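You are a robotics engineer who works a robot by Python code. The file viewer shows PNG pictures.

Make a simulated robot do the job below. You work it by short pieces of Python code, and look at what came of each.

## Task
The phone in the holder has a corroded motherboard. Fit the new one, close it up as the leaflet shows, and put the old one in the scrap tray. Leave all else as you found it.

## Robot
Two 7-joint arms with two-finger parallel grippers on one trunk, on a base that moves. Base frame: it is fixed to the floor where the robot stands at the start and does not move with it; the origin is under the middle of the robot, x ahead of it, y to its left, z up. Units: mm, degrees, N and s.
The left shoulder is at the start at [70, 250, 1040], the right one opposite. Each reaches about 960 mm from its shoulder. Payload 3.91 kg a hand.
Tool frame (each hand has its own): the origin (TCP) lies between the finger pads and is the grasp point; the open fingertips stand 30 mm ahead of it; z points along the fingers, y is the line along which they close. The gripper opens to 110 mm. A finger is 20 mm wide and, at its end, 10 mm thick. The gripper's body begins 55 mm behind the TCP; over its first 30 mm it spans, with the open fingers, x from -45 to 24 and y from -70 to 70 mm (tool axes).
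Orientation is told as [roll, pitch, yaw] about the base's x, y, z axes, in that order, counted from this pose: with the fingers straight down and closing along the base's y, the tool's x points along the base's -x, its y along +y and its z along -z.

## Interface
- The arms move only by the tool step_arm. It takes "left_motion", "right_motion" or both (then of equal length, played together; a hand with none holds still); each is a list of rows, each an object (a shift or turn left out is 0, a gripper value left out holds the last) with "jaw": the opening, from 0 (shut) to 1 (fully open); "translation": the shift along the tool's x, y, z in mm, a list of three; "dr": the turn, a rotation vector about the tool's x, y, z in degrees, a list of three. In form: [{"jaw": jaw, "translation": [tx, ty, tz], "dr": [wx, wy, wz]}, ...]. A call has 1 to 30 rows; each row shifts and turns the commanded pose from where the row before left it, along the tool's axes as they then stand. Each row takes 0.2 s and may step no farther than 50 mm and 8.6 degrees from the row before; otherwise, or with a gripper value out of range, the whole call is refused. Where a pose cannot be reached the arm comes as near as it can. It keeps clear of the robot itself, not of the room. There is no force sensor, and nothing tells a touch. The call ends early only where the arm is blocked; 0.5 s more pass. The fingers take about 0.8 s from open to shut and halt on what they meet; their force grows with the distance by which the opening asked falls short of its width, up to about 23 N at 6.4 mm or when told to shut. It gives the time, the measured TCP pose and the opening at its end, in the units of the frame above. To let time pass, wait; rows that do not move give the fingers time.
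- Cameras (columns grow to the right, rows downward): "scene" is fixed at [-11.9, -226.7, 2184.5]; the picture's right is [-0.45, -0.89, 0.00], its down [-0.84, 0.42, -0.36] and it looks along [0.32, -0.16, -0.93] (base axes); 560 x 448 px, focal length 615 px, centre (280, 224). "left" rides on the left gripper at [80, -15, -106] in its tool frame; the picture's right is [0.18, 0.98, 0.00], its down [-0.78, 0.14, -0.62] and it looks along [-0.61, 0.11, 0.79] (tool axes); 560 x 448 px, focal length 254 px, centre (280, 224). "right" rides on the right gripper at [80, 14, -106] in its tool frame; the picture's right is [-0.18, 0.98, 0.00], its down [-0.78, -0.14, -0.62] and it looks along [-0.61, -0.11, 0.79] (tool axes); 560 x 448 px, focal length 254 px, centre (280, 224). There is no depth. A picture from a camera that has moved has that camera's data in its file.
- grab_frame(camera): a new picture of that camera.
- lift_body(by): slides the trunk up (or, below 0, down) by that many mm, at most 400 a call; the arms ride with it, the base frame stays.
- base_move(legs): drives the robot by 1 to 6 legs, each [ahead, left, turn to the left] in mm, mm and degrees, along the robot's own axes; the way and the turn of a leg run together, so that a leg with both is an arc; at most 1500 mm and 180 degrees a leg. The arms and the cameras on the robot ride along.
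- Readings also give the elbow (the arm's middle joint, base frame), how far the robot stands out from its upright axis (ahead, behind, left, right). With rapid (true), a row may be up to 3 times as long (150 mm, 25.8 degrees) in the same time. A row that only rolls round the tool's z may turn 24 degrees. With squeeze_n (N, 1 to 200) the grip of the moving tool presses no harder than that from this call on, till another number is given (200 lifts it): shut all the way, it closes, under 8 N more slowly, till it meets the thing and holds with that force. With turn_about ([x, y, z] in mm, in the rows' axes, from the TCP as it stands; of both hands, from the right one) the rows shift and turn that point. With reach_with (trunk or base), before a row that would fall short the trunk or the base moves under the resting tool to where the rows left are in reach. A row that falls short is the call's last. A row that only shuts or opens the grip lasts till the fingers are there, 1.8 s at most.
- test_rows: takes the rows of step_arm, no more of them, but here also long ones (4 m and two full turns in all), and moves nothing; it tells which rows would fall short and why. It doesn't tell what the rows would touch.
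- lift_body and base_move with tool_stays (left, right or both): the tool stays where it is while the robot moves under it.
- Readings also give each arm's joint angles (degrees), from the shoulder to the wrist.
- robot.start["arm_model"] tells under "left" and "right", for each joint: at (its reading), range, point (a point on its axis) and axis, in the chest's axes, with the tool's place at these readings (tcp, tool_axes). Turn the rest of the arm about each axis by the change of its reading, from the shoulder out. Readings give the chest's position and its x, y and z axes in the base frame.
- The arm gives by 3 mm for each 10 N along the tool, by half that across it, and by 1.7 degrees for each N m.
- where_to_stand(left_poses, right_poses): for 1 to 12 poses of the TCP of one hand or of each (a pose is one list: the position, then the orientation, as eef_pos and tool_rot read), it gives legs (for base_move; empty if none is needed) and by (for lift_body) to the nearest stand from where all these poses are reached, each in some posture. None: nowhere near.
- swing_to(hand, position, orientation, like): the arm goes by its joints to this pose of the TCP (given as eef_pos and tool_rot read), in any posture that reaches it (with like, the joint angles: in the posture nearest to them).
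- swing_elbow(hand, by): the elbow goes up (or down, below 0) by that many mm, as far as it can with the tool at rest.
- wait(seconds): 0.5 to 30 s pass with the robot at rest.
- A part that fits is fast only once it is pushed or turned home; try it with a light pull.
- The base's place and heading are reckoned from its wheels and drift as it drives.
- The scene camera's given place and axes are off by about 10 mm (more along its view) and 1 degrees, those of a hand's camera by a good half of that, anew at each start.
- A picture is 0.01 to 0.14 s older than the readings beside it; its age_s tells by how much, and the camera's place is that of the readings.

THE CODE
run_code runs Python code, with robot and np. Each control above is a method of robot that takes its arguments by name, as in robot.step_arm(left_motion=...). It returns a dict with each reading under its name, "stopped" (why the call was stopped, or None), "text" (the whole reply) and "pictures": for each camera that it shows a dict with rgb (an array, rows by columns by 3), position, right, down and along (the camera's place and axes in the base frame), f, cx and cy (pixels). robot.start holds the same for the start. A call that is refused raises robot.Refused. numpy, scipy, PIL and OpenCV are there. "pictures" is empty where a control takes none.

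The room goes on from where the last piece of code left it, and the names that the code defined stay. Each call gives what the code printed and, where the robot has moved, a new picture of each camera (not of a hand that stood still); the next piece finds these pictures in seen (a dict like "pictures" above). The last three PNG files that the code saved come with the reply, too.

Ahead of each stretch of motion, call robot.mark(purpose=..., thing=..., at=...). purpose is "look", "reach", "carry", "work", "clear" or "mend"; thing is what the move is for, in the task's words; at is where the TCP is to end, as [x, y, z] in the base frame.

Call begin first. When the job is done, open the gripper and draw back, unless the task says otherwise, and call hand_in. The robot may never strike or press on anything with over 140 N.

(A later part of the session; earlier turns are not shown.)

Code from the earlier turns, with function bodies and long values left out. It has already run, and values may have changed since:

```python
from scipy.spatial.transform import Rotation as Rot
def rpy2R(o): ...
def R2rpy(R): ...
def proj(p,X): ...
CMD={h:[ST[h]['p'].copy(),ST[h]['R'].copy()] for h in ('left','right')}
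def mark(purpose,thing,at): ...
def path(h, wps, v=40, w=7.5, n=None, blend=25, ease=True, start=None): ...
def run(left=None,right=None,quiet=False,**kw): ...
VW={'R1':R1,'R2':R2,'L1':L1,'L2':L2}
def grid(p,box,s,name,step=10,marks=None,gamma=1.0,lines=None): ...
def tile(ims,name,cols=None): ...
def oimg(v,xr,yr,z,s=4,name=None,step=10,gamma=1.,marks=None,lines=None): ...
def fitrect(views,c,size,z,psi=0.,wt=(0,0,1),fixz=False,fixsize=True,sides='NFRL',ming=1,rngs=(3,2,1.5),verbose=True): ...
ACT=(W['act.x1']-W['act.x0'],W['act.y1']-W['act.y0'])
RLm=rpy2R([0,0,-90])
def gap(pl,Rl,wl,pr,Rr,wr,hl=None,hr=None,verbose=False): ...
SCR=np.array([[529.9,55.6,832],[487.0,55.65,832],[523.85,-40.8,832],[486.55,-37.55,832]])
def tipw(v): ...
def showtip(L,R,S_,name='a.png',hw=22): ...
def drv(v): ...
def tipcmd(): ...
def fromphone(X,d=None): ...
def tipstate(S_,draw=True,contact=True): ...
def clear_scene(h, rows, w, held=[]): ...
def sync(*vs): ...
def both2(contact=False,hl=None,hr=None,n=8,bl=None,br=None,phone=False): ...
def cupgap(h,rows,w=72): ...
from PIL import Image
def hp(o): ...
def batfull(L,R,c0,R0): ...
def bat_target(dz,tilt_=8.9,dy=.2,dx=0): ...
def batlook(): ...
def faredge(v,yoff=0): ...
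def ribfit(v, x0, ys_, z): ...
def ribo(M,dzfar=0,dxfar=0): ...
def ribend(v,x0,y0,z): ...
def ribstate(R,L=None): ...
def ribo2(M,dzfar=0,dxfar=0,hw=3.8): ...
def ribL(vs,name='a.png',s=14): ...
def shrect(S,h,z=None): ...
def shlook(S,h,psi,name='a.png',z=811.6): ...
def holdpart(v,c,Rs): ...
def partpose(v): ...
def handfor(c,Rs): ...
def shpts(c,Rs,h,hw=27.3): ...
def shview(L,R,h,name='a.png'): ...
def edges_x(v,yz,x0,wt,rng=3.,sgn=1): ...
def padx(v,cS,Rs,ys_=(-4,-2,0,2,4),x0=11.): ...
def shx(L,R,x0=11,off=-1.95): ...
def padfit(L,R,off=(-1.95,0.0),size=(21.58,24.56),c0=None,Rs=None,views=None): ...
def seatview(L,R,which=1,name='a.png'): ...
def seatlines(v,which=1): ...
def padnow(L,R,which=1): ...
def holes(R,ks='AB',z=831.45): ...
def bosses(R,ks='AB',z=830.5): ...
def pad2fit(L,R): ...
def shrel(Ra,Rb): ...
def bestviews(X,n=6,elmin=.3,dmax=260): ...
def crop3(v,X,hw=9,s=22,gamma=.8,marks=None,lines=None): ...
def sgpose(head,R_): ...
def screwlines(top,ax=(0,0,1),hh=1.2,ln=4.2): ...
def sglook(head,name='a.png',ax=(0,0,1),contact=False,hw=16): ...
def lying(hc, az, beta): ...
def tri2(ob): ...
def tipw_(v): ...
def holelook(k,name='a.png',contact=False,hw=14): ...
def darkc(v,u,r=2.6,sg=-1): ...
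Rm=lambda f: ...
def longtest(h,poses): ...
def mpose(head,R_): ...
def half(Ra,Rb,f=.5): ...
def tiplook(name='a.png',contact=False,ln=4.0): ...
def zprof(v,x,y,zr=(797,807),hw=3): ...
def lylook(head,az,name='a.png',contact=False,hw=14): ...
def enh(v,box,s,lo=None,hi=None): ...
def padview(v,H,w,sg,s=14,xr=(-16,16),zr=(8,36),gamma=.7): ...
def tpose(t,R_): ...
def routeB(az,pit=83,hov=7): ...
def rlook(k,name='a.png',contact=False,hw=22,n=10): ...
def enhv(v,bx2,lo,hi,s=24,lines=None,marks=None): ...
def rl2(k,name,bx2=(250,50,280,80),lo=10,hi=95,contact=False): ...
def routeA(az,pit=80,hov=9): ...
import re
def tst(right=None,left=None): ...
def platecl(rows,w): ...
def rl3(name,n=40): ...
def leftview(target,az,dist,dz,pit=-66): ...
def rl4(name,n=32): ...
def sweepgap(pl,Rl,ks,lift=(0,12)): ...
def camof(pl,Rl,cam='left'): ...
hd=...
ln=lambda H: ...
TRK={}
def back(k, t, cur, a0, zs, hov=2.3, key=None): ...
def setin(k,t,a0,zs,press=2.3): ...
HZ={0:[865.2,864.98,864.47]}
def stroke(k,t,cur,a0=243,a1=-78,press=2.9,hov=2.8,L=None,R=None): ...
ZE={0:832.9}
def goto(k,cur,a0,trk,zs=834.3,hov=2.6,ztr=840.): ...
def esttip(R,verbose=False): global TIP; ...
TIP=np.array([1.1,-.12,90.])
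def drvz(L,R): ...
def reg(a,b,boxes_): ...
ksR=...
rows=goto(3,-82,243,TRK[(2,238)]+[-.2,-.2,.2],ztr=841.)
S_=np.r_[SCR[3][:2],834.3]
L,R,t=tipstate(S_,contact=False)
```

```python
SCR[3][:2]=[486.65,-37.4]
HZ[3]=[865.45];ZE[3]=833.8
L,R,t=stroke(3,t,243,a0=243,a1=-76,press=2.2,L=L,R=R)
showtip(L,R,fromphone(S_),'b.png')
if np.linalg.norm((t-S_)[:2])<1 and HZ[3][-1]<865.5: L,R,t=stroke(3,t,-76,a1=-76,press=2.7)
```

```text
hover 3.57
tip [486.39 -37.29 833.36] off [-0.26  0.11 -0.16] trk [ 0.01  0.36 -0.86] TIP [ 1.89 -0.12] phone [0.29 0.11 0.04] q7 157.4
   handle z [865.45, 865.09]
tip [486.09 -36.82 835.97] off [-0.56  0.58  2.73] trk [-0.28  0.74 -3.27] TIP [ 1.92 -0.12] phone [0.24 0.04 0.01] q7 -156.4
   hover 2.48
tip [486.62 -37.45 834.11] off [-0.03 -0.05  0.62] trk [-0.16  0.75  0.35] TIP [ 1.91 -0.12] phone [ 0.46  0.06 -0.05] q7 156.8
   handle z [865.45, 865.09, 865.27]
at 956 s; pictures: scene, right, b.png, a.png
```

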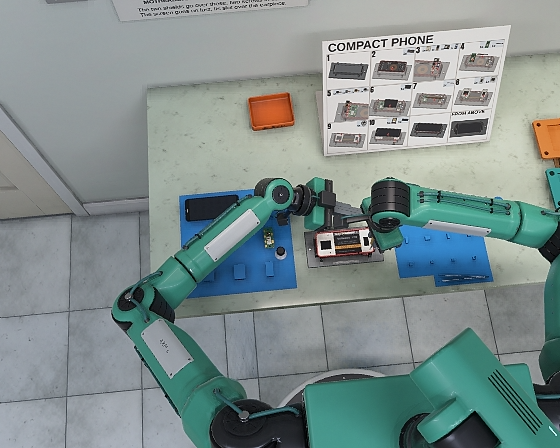

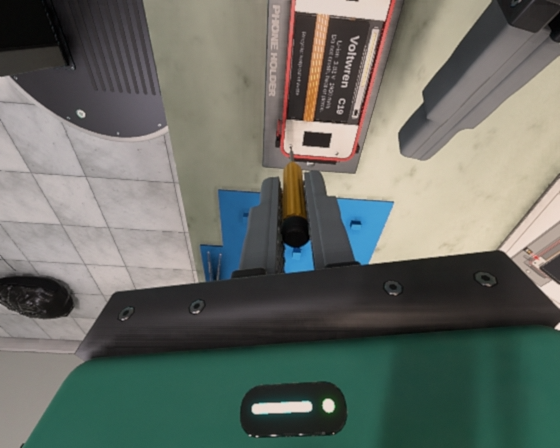

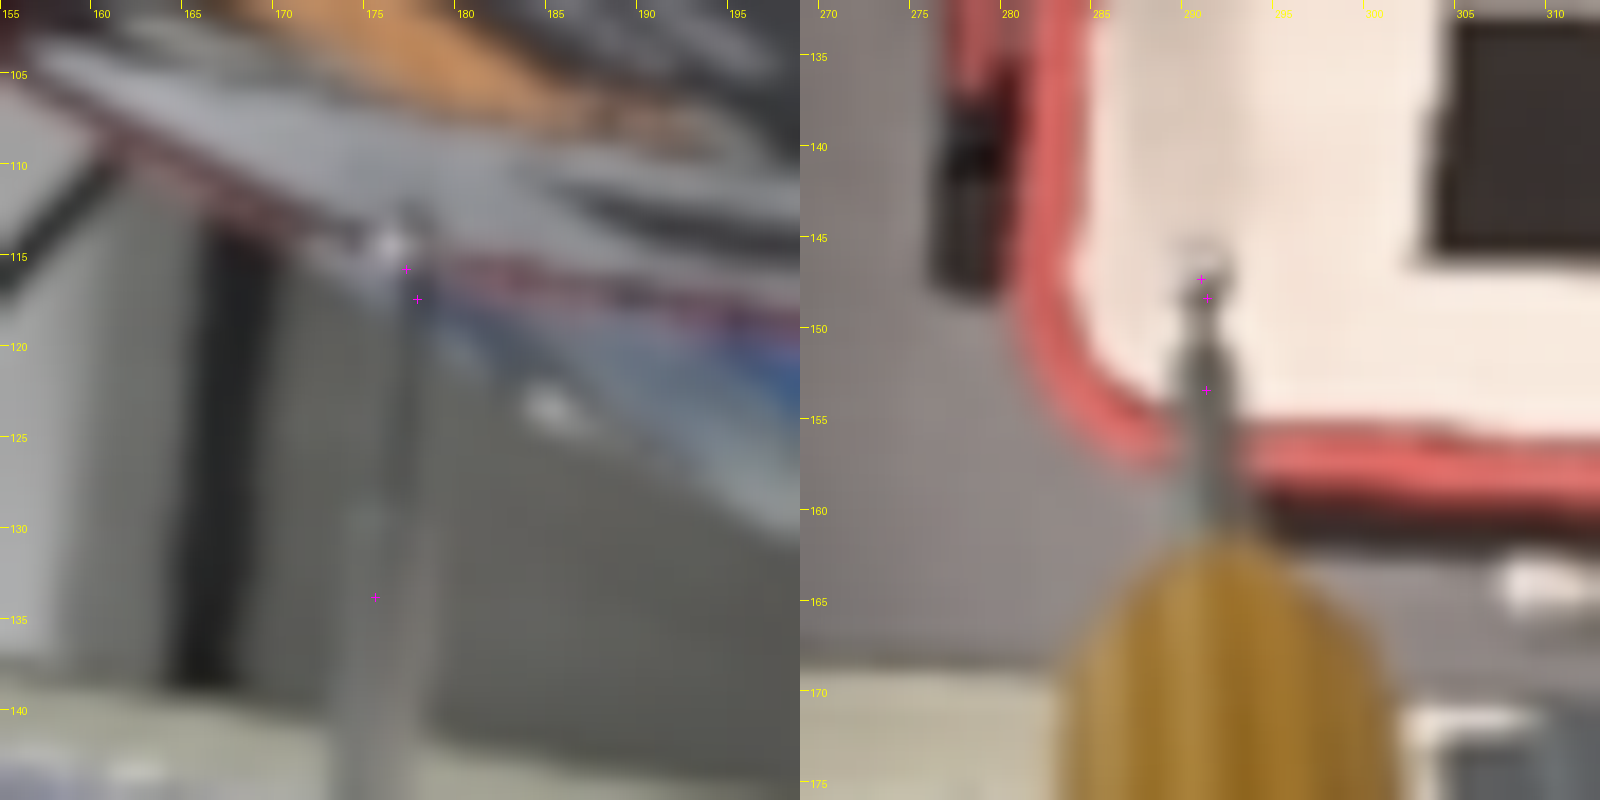

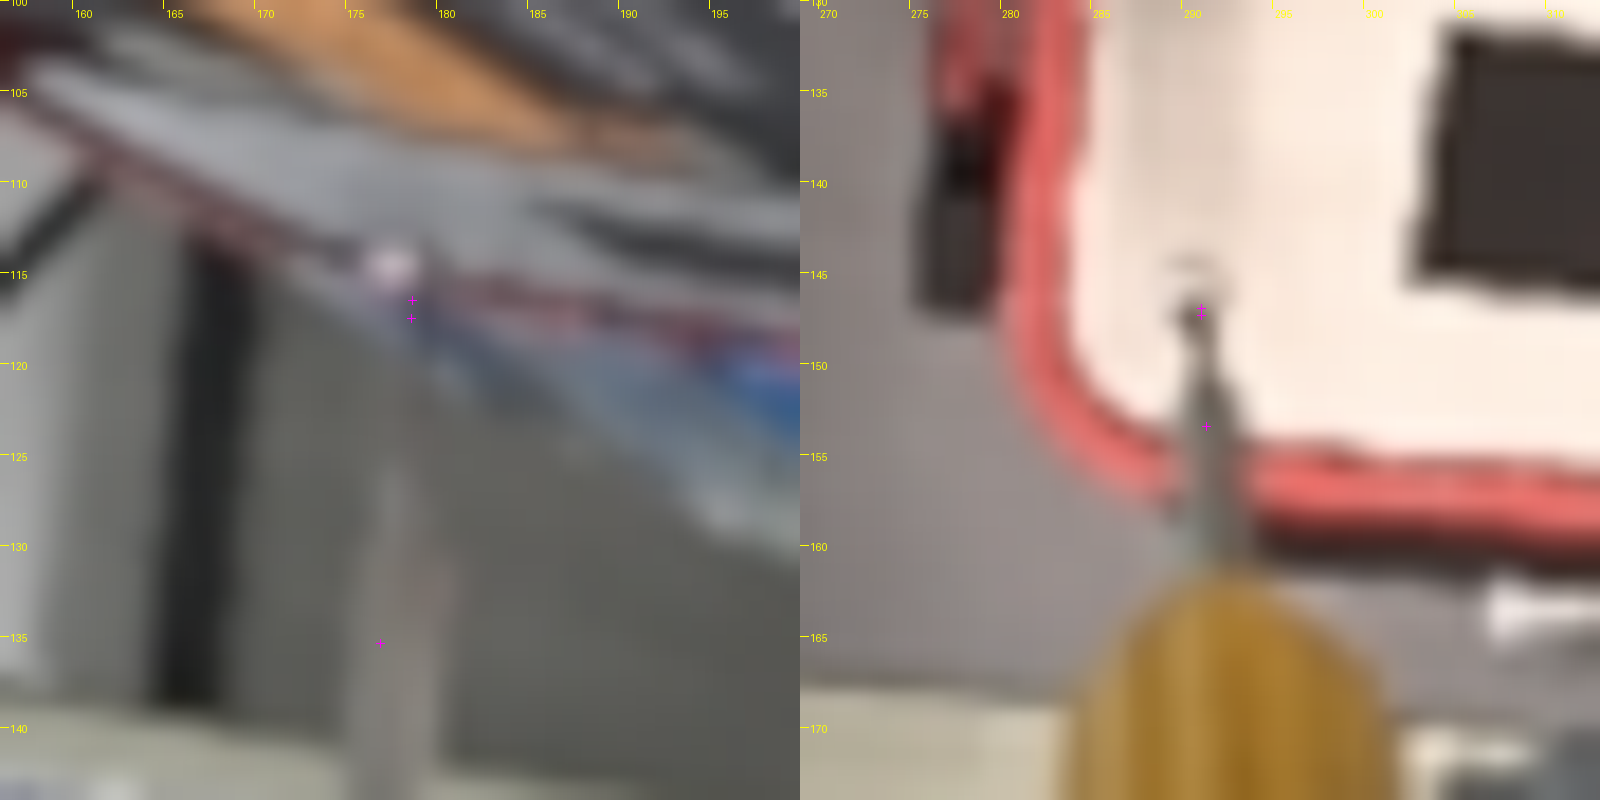

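```python
SCR[3][:2]=[486.45,-37.1];HZ[3].pop()
L,R,t=stroke(3,t,-76,a1=-76,press=2.7)
```

```text
tip [486.89 -37.92 834.92] off [ 0.44 -0.82  1.71] trk [ 0.09 -0.15 -4.36] TIP [ 1.91 -0.12] phone [0.28 0.03 0.06] q7 -156.9
   hover 1.44
tip [486.28 -37.04 833.03] off [-0.17  0.06 -0.45] trk [-0.04  0.03 -1.81] TIP [ 1.91 -0.12] phone [ 0.44  0.1  -0.06] q7 156.9
   handle z [865.45, 865.09, 864.37]
at 964 s; pictures: scene, a.png
```

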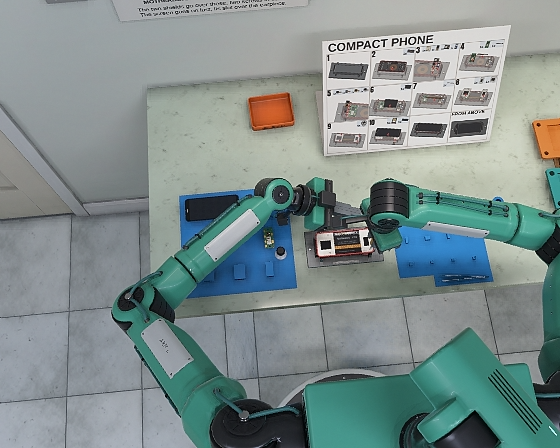

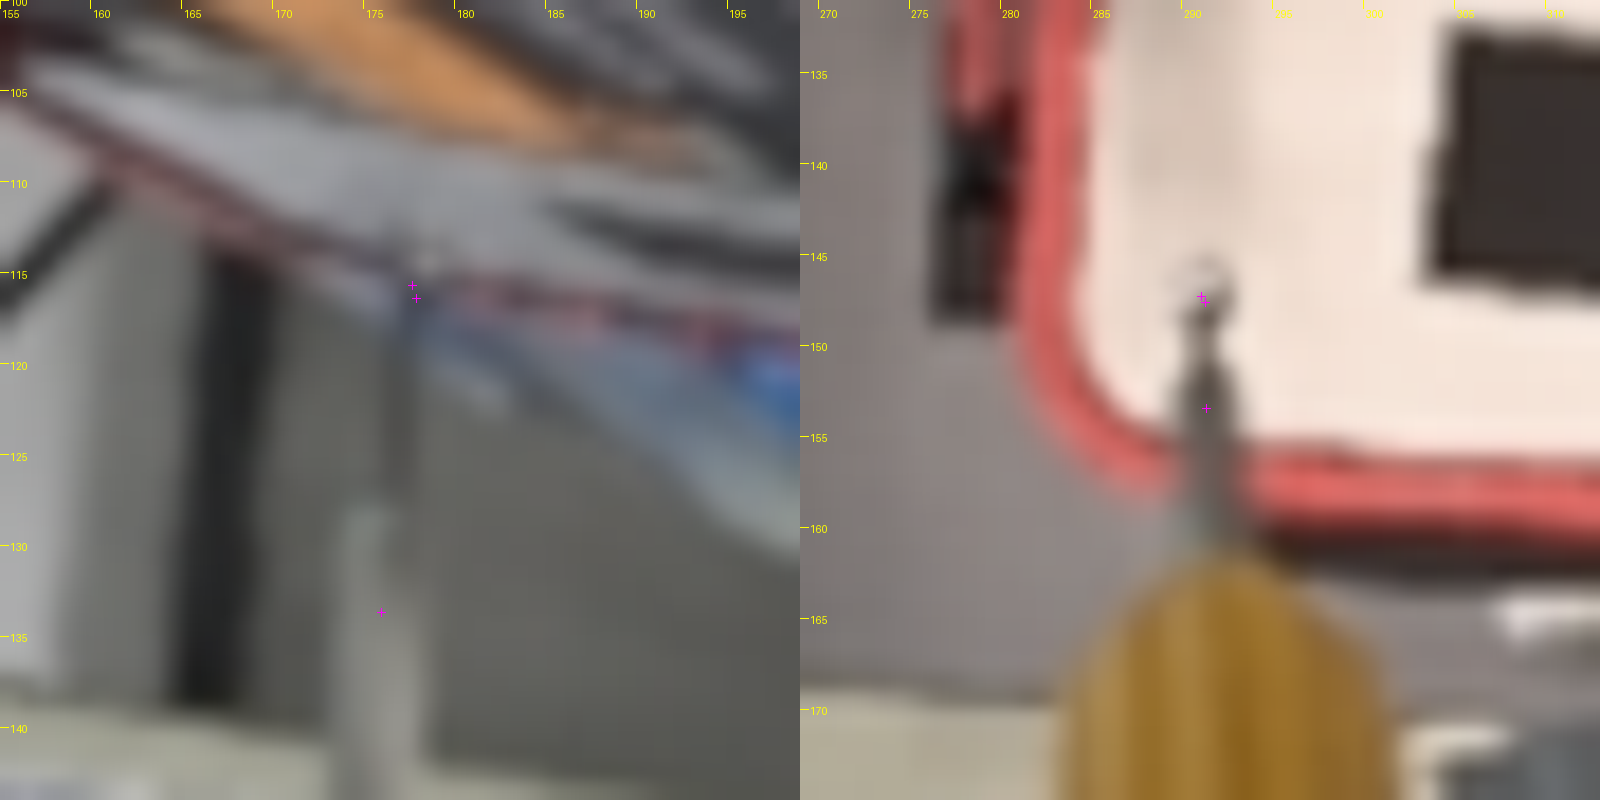

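```python
L,R,t=stroke(3,t,-76,a1=-76,press=2.9,hov=3.1)
L,R,t=stroke(3,t,-76,a1=-76,press=3.0,hov=3.1)
```

```text
tip [486.54 -37.22 836.59] off [ 0.09 -0.12  3.39] trk [ 0.02 -0.23 -4.07] TIP [ 1.91 -0.12] phone [ 0.27  0.15 -0.05] q7 -156.5
   hover 3.95
tip [486.44 -37.23 832.42] off [-0.01 -0.13 -0.23] trk [ 0.04 -0.28 -1.1 ] TIP [ 1.81 -0.12] phone [ 0.31  0.13 -0.04] q7 155.6
   handle z [865.45, 865.09, 864.37, 863.91]
tip [486.43 -36.81 835.87] off [-0.02  0.29  3.5 ] trk [-0.03  0.05 -3.67] TIP [ 1.81 -0.12] phone [ 0.3   0.12 -0.05] q7 -156.3
   hover 3.93
tip [486.42 -37.47 832.37] off [-0.03 -0.37  0.43] trk [-0.06 -0.28  0.06] TIP [ 1.81 -0.12] phone [ 0.29  0.16 -0.04] q7 156.5
   handle z [865.45, 865.09, 864.37, 863.91, 863.97]
at 979 s; pictures: scene, a.png
```

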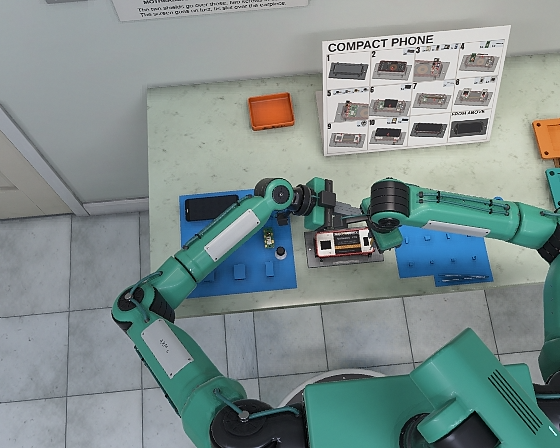

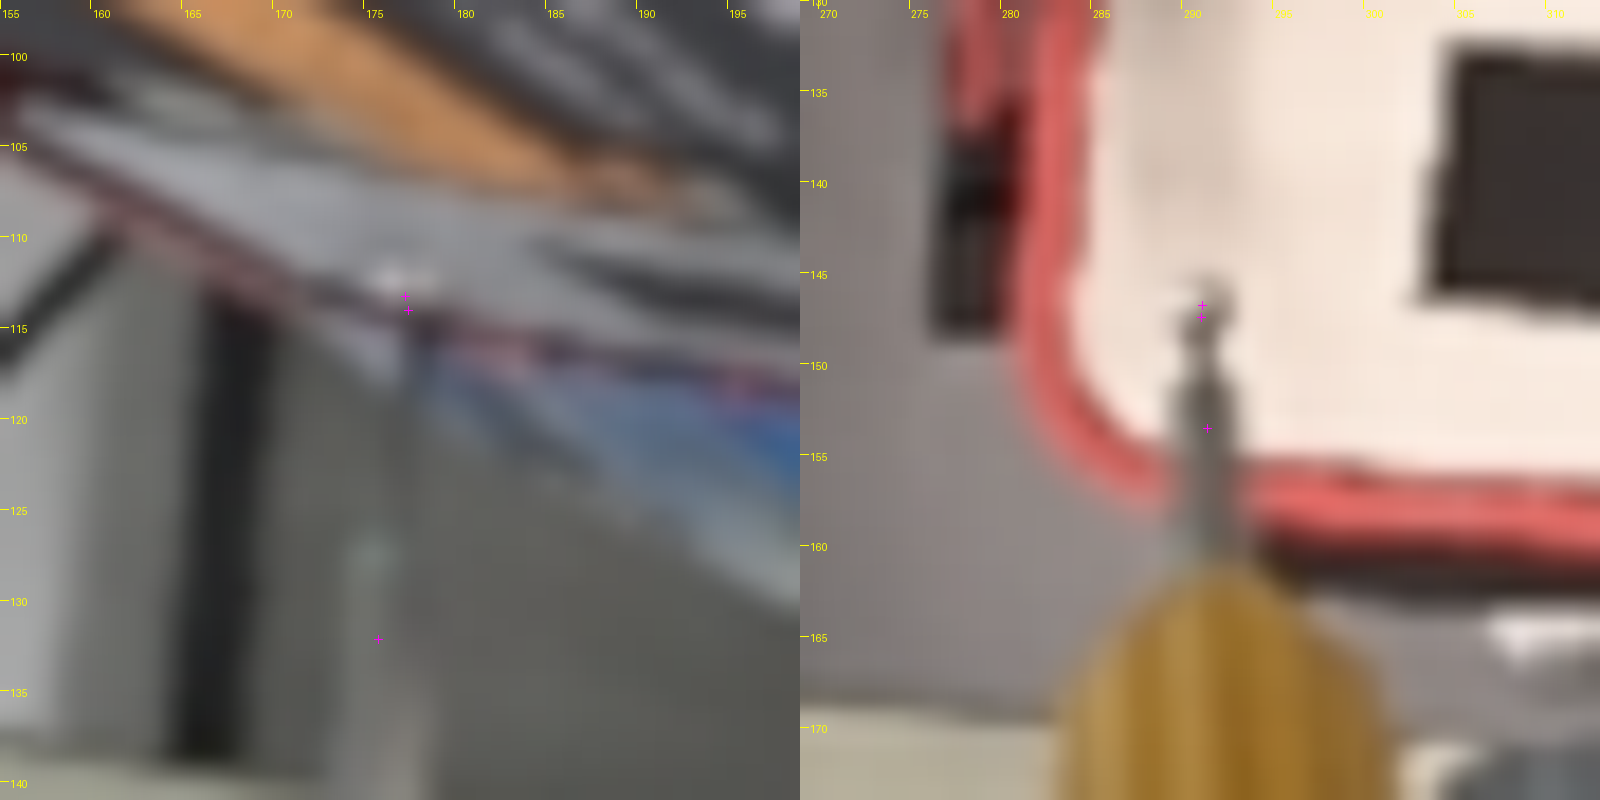

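```python
ims=[]
for k in ('L473','L475','L477','L479'):
    v=VW[k];ims.append(enhv(v,(108,86,128,102),70,210,s=18))
for k in ('L461','L463','L465','L468'):
    v=VW[k];ims.append(enhv(v,(177,99,197,115),70,210,s=18))
ks=[k for k,v in VW.items() if v['cam']=='left' and re.match(r'^L\d+$',k)][-10:];print(ks)
for k in (ks[2],ks[4],ks[6],ks[8]):
    v=VW[k];ims.append(enhv(v,(168,106,188,122),70,210,s=18))
tile(ims,'b.png',cols=4)
```

```text
['L493', 'L494', 'L495', 'L496', 'L497', 'L498', 'L499', 'L500', 'L501', 'L502']
at 979 s; pictures: b.png
```

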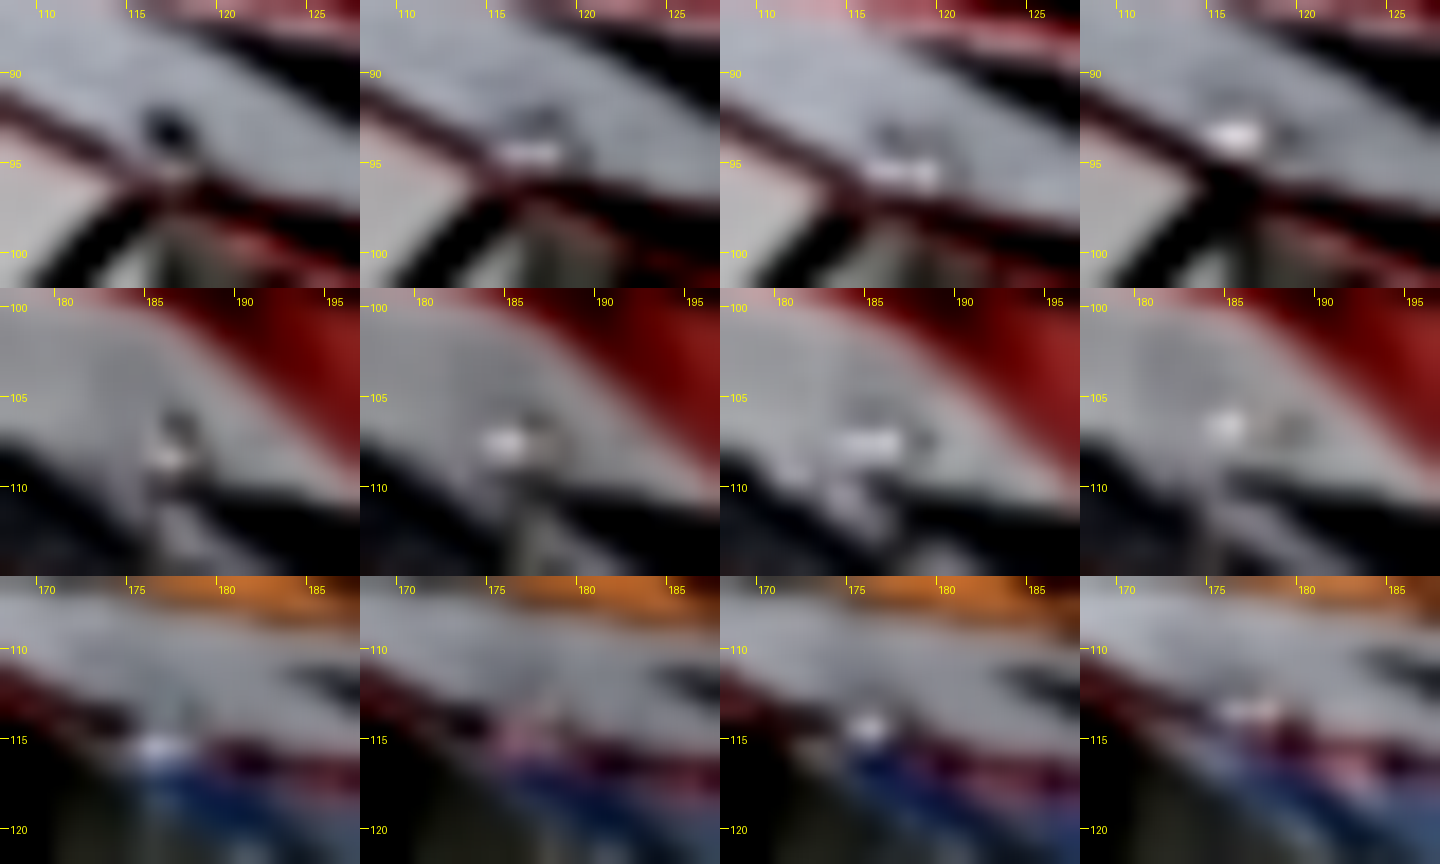

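```python
TRK[(3,138)]=TRK[(3,243)]+[-.4,-.4,.3];ZE[3]+=.3
L,R,t=stroke(3,t,-76,a0=138,a1=-76,press=2.8,hov=3.0)
```

```text
tip [486.91 -37.81 833.71] off [ 0.46 -0.71  1.75] trk [-0.13 -0.88 -4.62] TIP [ 1.98 -0.12] phone [ 0.22  0.23 -0.01] q7 -51.9
   hover 1.60
tip [486.68 -35.22 832.16] off [0.23 1.88 0.05] trk [ 0.24  0.68 -1.47] TIP [ 2.2  -0.12] phone [ 0.33  0.12 -0.03] q7 156.4
   handle z [865.45, 865.09, 864.37, 863.91, 863.97, 863.8]
at 985 s; pictures: scene, a.png
```

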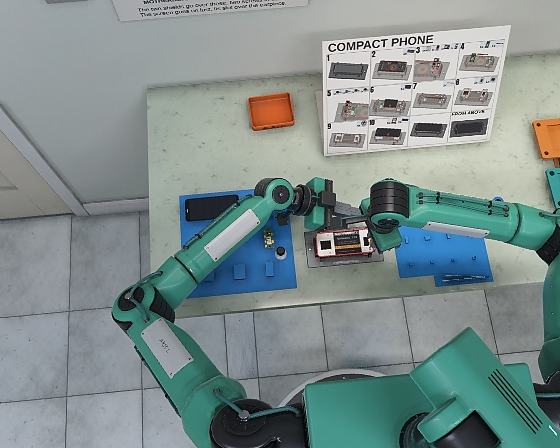

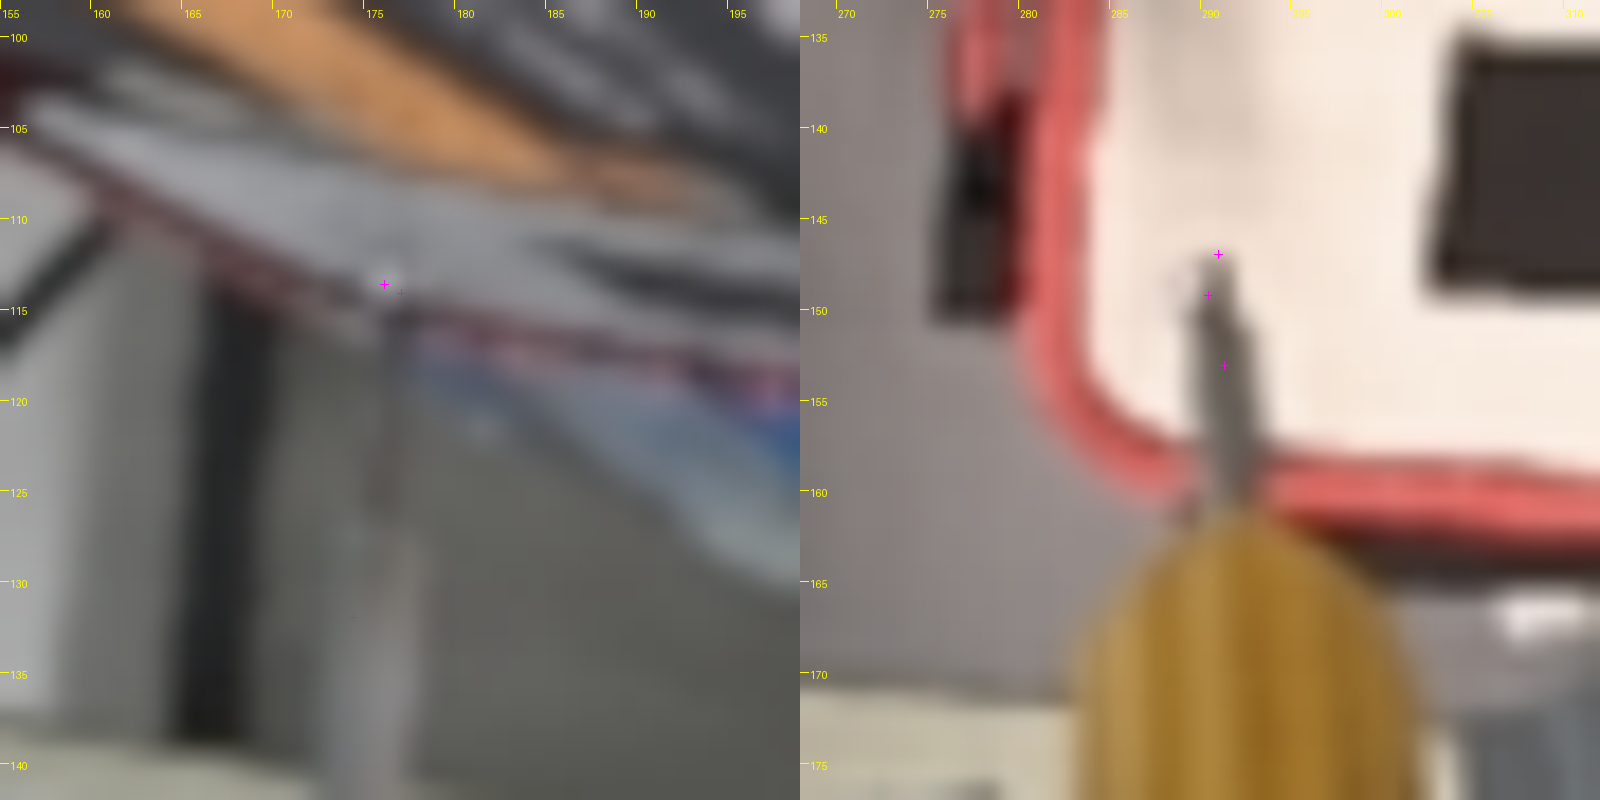

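```python
HZ[3].pop();ZE[3]=832.7
mark('mend','screw D',np.r_[SCR[3][:2],922.])
L,R,t=back(3,t,-76,243,ZE[3],3.2);print(drvz(L,R)-HZ[3][-1])
```

```text
tip [486.72 -37.   835.22] off [0.27 0.1  2.52] trk [ 0.06  0.02 -4.35] TIP [ 2.32 -0.12] phone [ 0.19  0.1  -0.03] q7 -156.8
3.1526172574878046
at 989 s; pictures: scene, right, a.png
```

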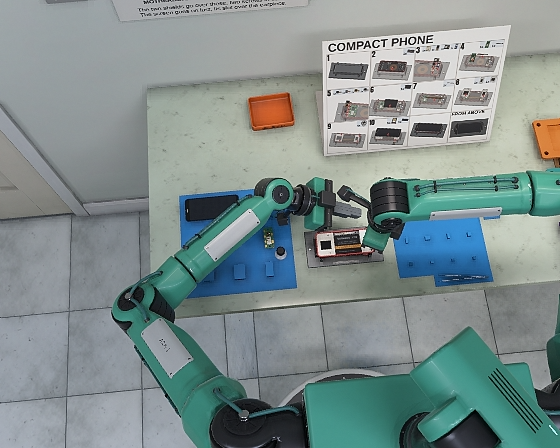

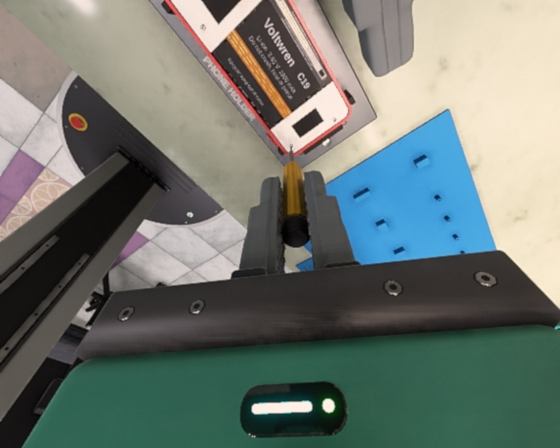

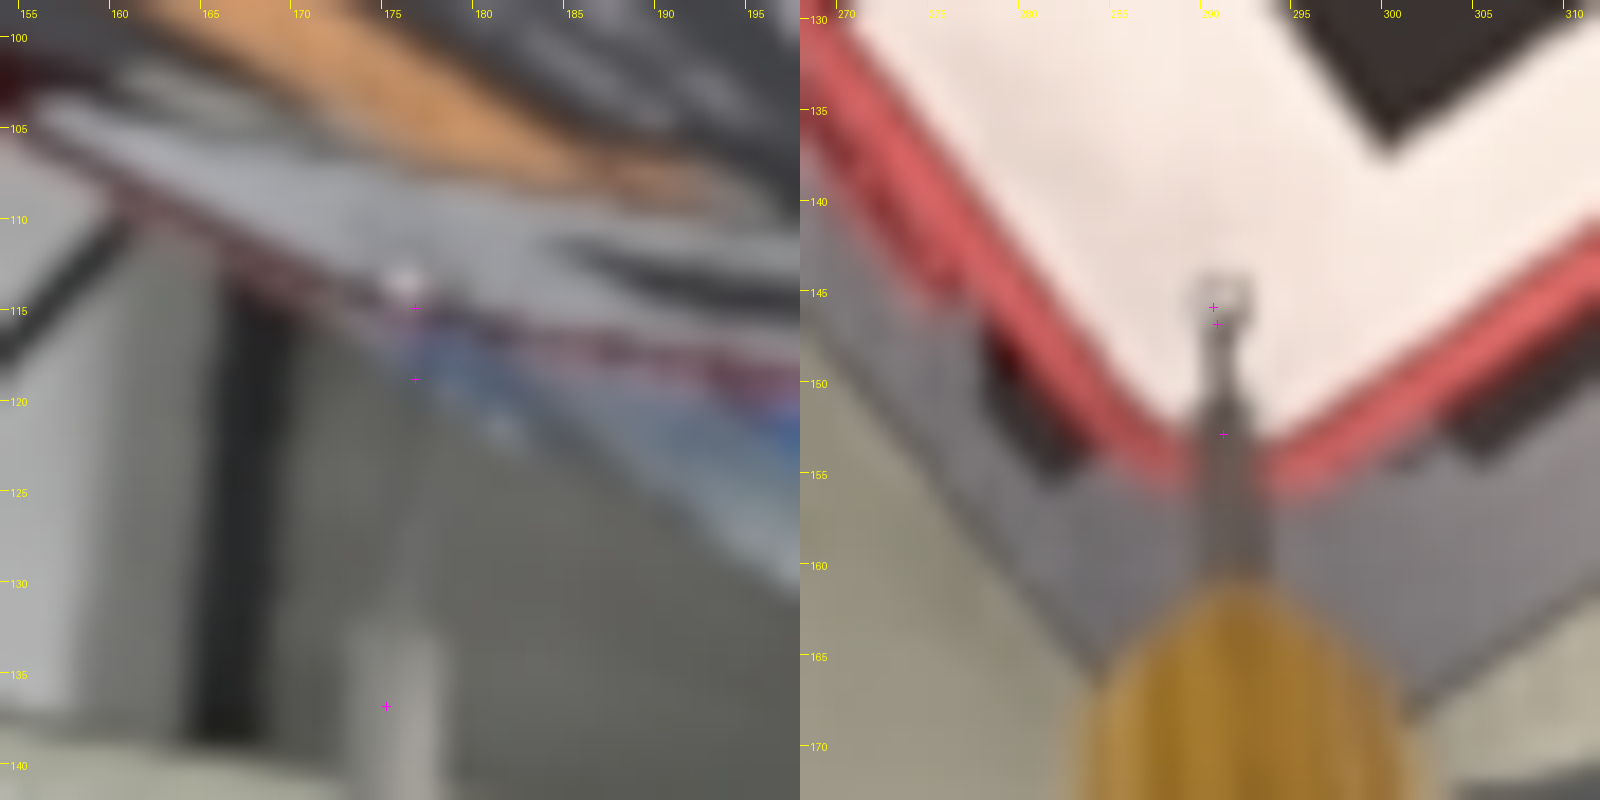

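```python
SCR[3][:2]=[486.6,-37.1]
L,R,t=stroke(3,t,243,a0=243,a1=20,press=2.9,L=L,R=R)
```

```text
hover 3.15
tip [486.39 -37.47 832.33] off [-0.21 -0.37  0.26] trk [ 0.02 -0.25 -0.89] TIP [ 2.33 -0.12] phone [ 0.37  0.18 -0.04] q7 62.6
   handle z [865.45, 865.09, 864.37, 863.91, 863.97, 863.8]
at 992 s; pictures: scene, right, a.png
```

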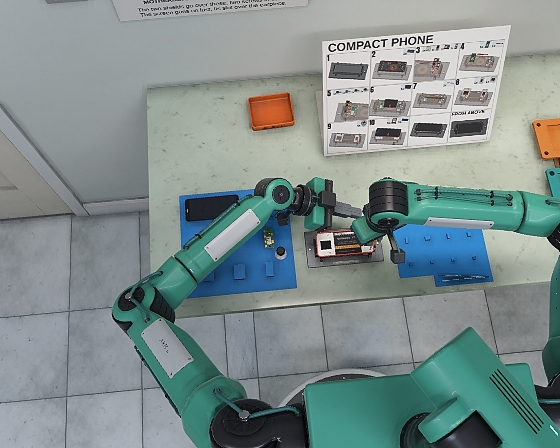

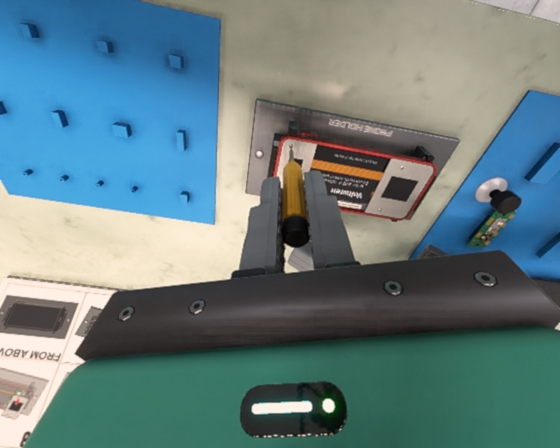

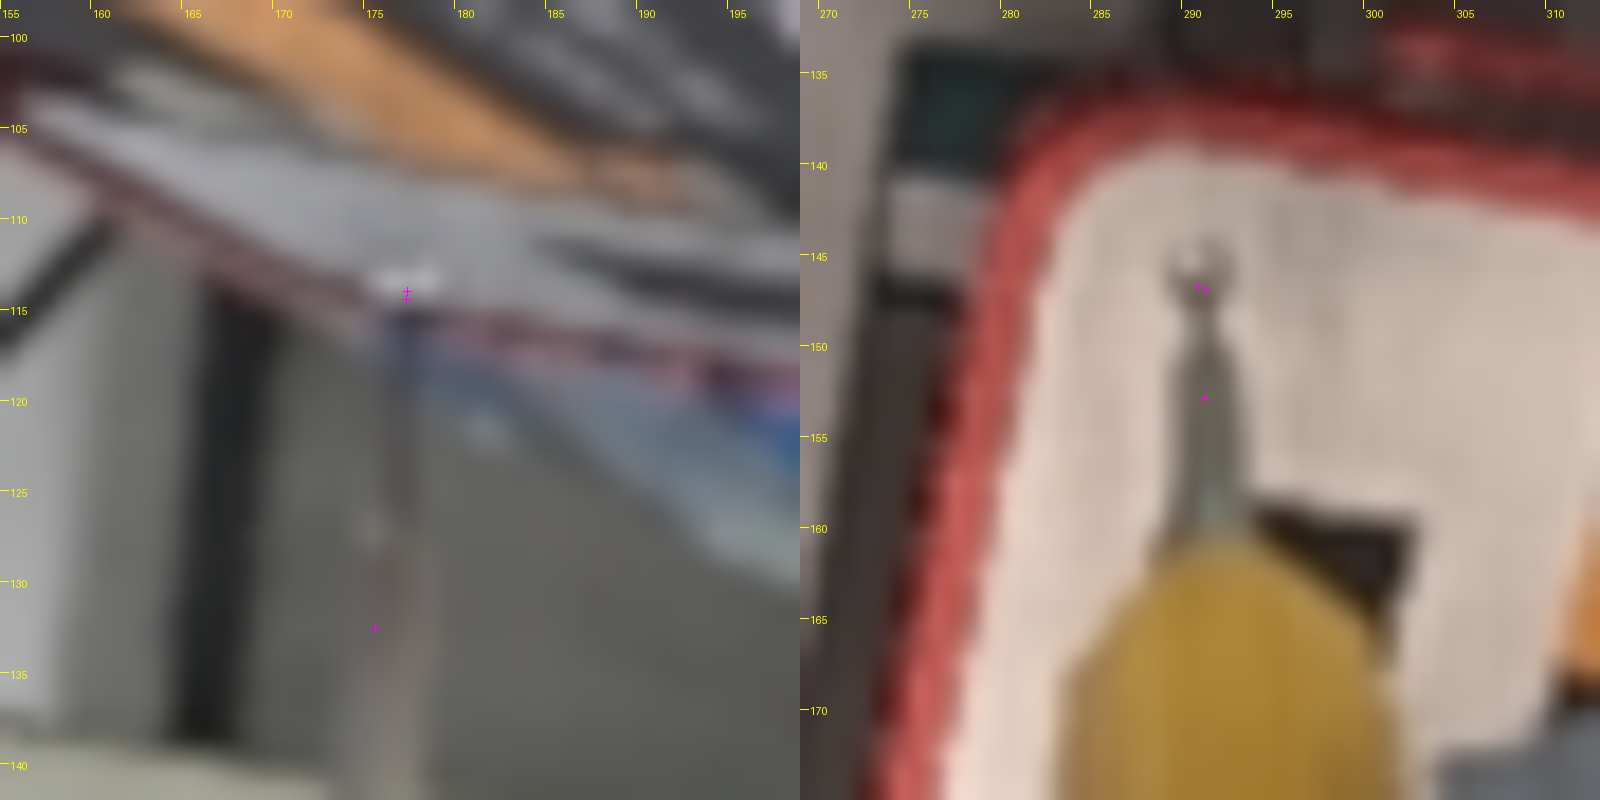

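```python
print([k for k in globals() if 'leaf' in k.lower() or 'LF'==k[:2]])
best=[]
X=np.array([800,-60,900.])
for k,v in VW.items():
    if v['cam'] in ('left','right') and 'position' in v:
        dpt=(X-v['position'])@v['along']
        if dpt>50:
            u=proj(v,X)
            if 40<u[0]<520 and 20<u[1]<200: best.append((round(float(dpt)),k,u.round().tolist()))
best.sort();print(best[:12])
ks=[b[1] for b in best[:4]]
tile([Image.fromarray(VW[k]['rgb']).resize((840,672),Image.LANCZOS) for k in ks],'b.png',cols=2)
```

```text
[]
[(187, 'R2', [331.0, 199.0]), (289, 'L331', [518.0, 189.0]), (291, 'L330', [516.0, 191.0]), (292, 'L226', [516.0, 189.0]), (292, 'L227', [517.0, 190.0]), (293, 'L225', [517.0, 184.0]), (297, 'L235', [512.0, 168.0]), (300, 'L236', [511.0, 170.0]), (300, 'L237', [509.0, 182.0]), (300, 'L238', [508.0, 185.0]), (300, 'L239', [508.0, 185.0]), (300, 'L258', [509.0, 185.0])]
at 992 s; pictures: b.png
```

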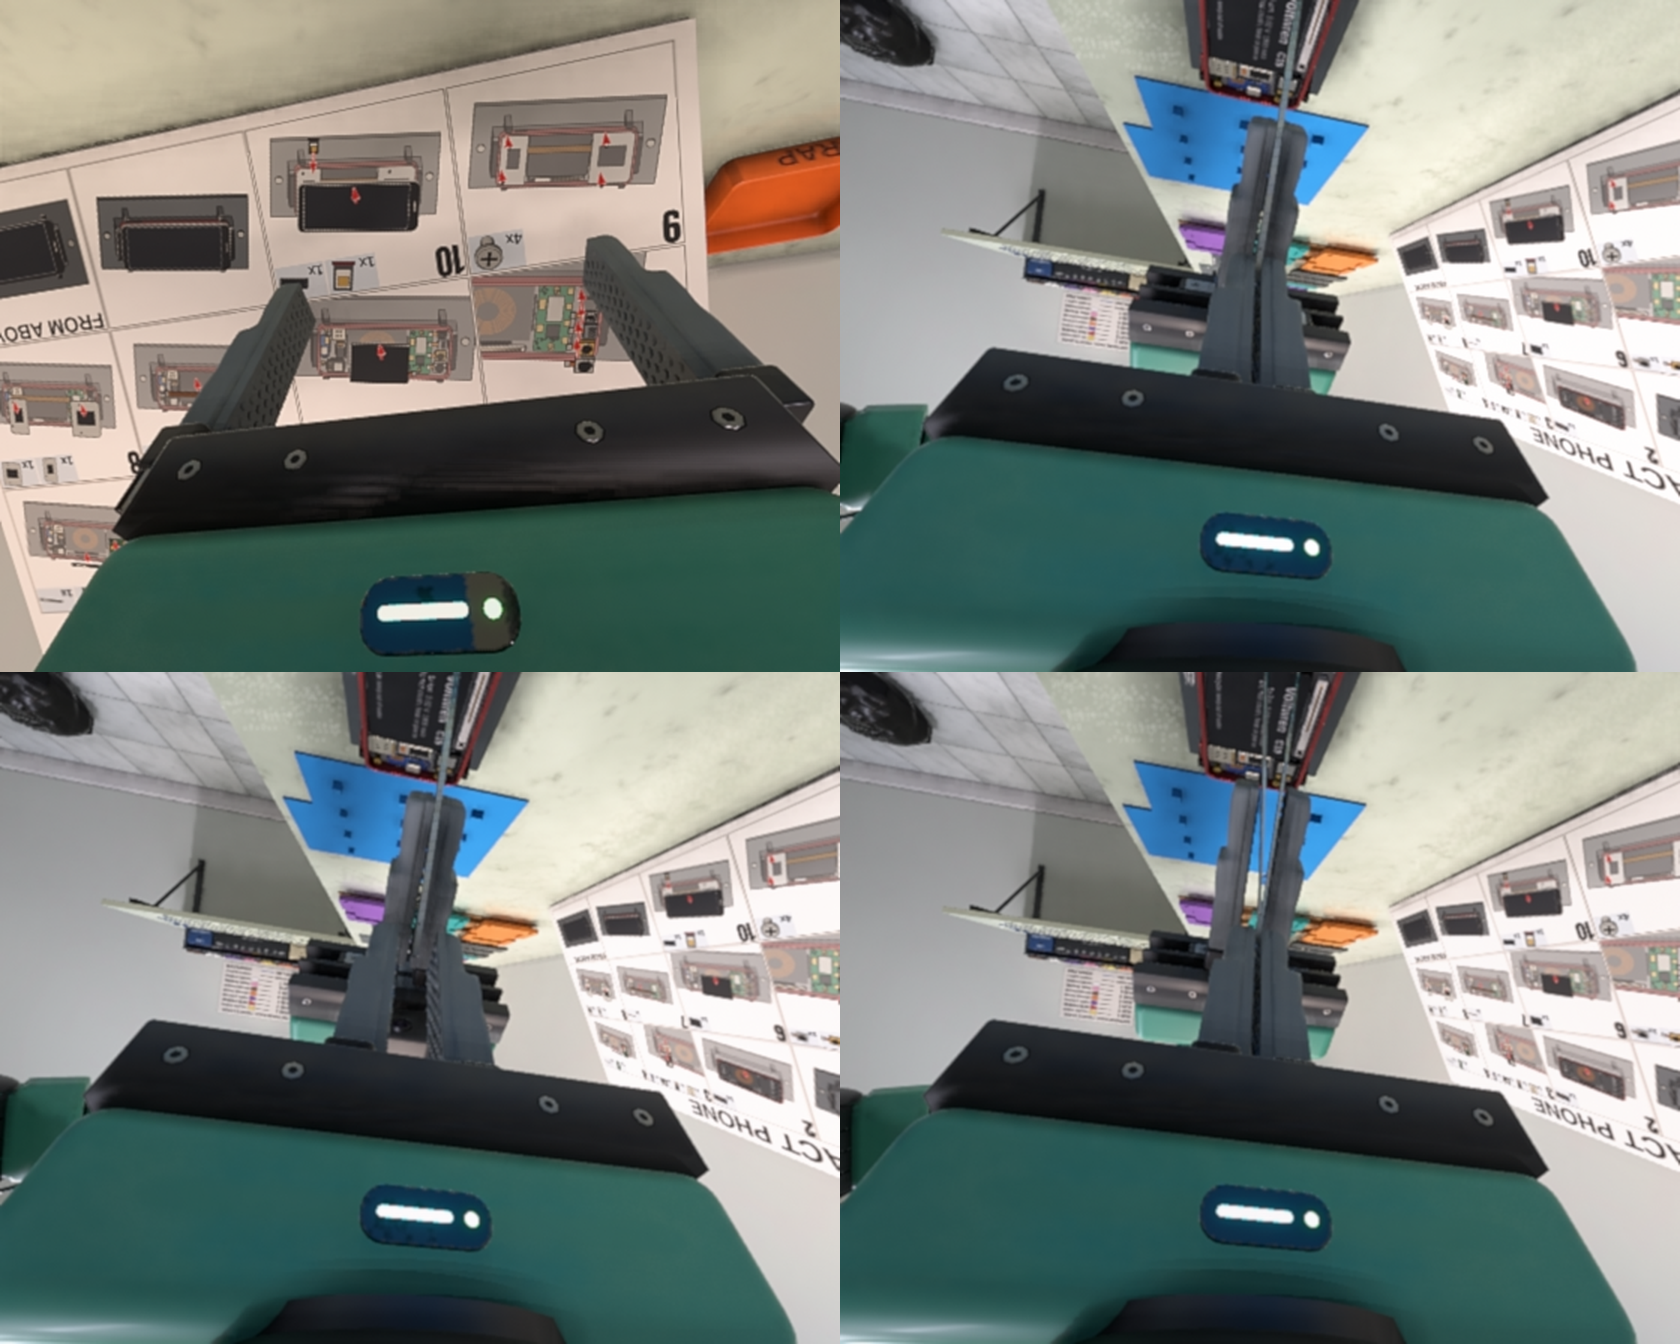

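```python
ks=[k for k,v in VW.items() if v['cam']=='right' and re.match(r'^R\d+$',k)][-2:];v=VW[ks[0]]
print(ks,R2rpy(v['H'][1]),R2rpy(v['tR']),R2rpy(CMD['right'][1]),R2rpy(VW[ks[1]]['H'][1]))
dR=v['H'][1]@rpy2R([0,0,243]).T;print(np.degrees(Rot.from_matrix(dR).as_rotvec()), v['H'][0]-v['cp'])
tipc=tipcmd()+TRK[(3,243)]
Rn=dR@CMD['right'][1];CMD['right']=[tipc-Rn@TIP,Rn]
sync(L);print(R2rpy(L['H'][1]),R2rpy(CMD['left'][1]))
Rs_=rpy2R([0,-0.8,0]);pS=np.array([563.4,-345.1,870.])-Rs_@TIP
p0=CMD['right'][0]
rr=[(p0+[0,0,4],Rn,None),(p0+[0,0,11],Rn,None)]
rr+=path('right',[(p0+[6,-30,38],rpy2R([0,0,17])),(np.array([555,-300,974.]),Rs_),(pS,Rs_)],v=38,w=8,blend=20,start=(rr[-1][0],Rn))
pSc=np.array([633.7,324.5,900.])
lf=path('left',[(CMD['left'][0]+[14,60,12],rpy2R([0,-52,-95]),20),(np.array([620,240,905.]),rpy2R([0,-14,-90]),50),(pSc,RLm,72)],v=34,w=8,blend=25)
n=max(len(rr),len(lf));rr2=rr+[rr[-1]]*(n-len(rr));lf2=lf+[lf[-1]]*(n-len(lf))
print(len(rr),len(lf),[round(gap(a[0],a[1],20,b[0],b[1],13)) for a,b in zip(lf2,rr2)][:6],cupgap('left',lf),clear_scene('left',lf,40),[round((b[0]+b[1]@TIP)[2]) for b in rr]);print(tst(rr2,lf2))
```

```text
['R505', 'R506'] [  -0.07   -0.1  -117.25] [  -0.2   -0.1 -117.2] [ 0.  0. 20.] [-0.26 -0.08 20.48]
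[-0.06  0.11 -0.25] [ 0.22  0.11 -4.34]
[  0.43 -62.94 -98.07] [ -0. -63. -98.]
12 11 [29, 42, 76, 130, 186, 244] [41.5, 55.2, 81.6, 74.4, 66.3, 69.2, 83.0, 94.0, 118.8, 147.8, 163.3] [(26, 39), (41, 58), (49, 64), (99, 65), (99, 66), (99, 68), (99, 70), (99, 71), (99, 70), (99, 69), (99, 68)] [833, 840, 852, 867, 870, 873, 876, 878, 881, 883, 875, 870]
every row is in reach
at 992 s; pictures: scene
```

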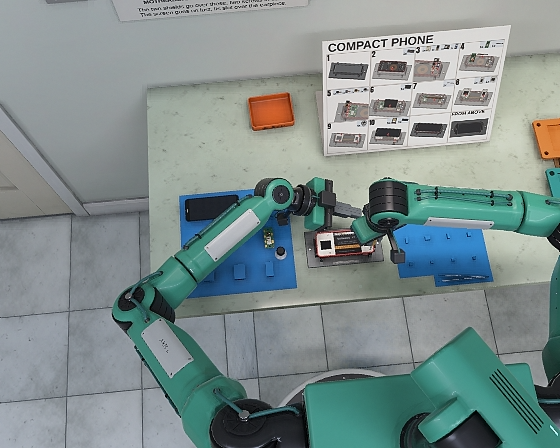

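```python
mark('carry','screwdriver',[564.4,-345.1,895.5])
run(left=lf2,right=rr2)
L,R=both2(n=12)
print('tip',tipw(R),'lag',R['H'][0]-CMD['right'][0],'L lag',L['H'][0]-CMD['left'][0])
tt=np.linspace(0,2*np.pi,30)
crop3(R,hd(866),34,11,lines=[hd(862)+7.5*np.c_[np.cos(tt),np.sin(tt),0*tt]],marks=[tipw(R),np.r_[tipw(R)[:2],862]]).save('a.png')
xs=fitrect([L],(633.7,322.3),ACT,813.1,fixz=True)
oimg(L,(595,672),(250,400),813.1,s=8,name='b.png',gamma=.5)
```

```text
left p [633.96 325.12 899.5 ] rpy [  0.3  -0.2 -90. ] w 72.0 err [ 0.26  0.62 -0.5 ] [-0.2 -0.3  0. ] q [ 77.  50. -87.  90.  81. -83. -50.] e [ 337.  548. 1140.]
right p [ 565.08 -345.54  960.6 ] rpy [-0.1 -1.   0.3] w 12.8 err [ 0.6  -0.56  0.58] [-0.1 -0.2  0.3] q [ 70.  60. -71. 106.  80. -93.  43.] e [ 276. -585. 1130.]
chest [   5.64    4.   1201.2 ] t 995.2
L [632.95 324.9  900.22] [  0.22  -0.07 -90.02] 14 R [ 564.76 -344.38  960.82] [-0.03 -0.98  0.27] 10 PD [0.25 0.   0.18] []
tip [ 563.97 -344.55  870.79] lag [0.29 0.6  0.79] L lag [-0.75  0.4   0.22]
rect [633.81 321.91 813.1    0.2   54.   113.79] rms 0.31 NFRL
at 995 s; pictures: scene, right, left, a.png, b.png
```

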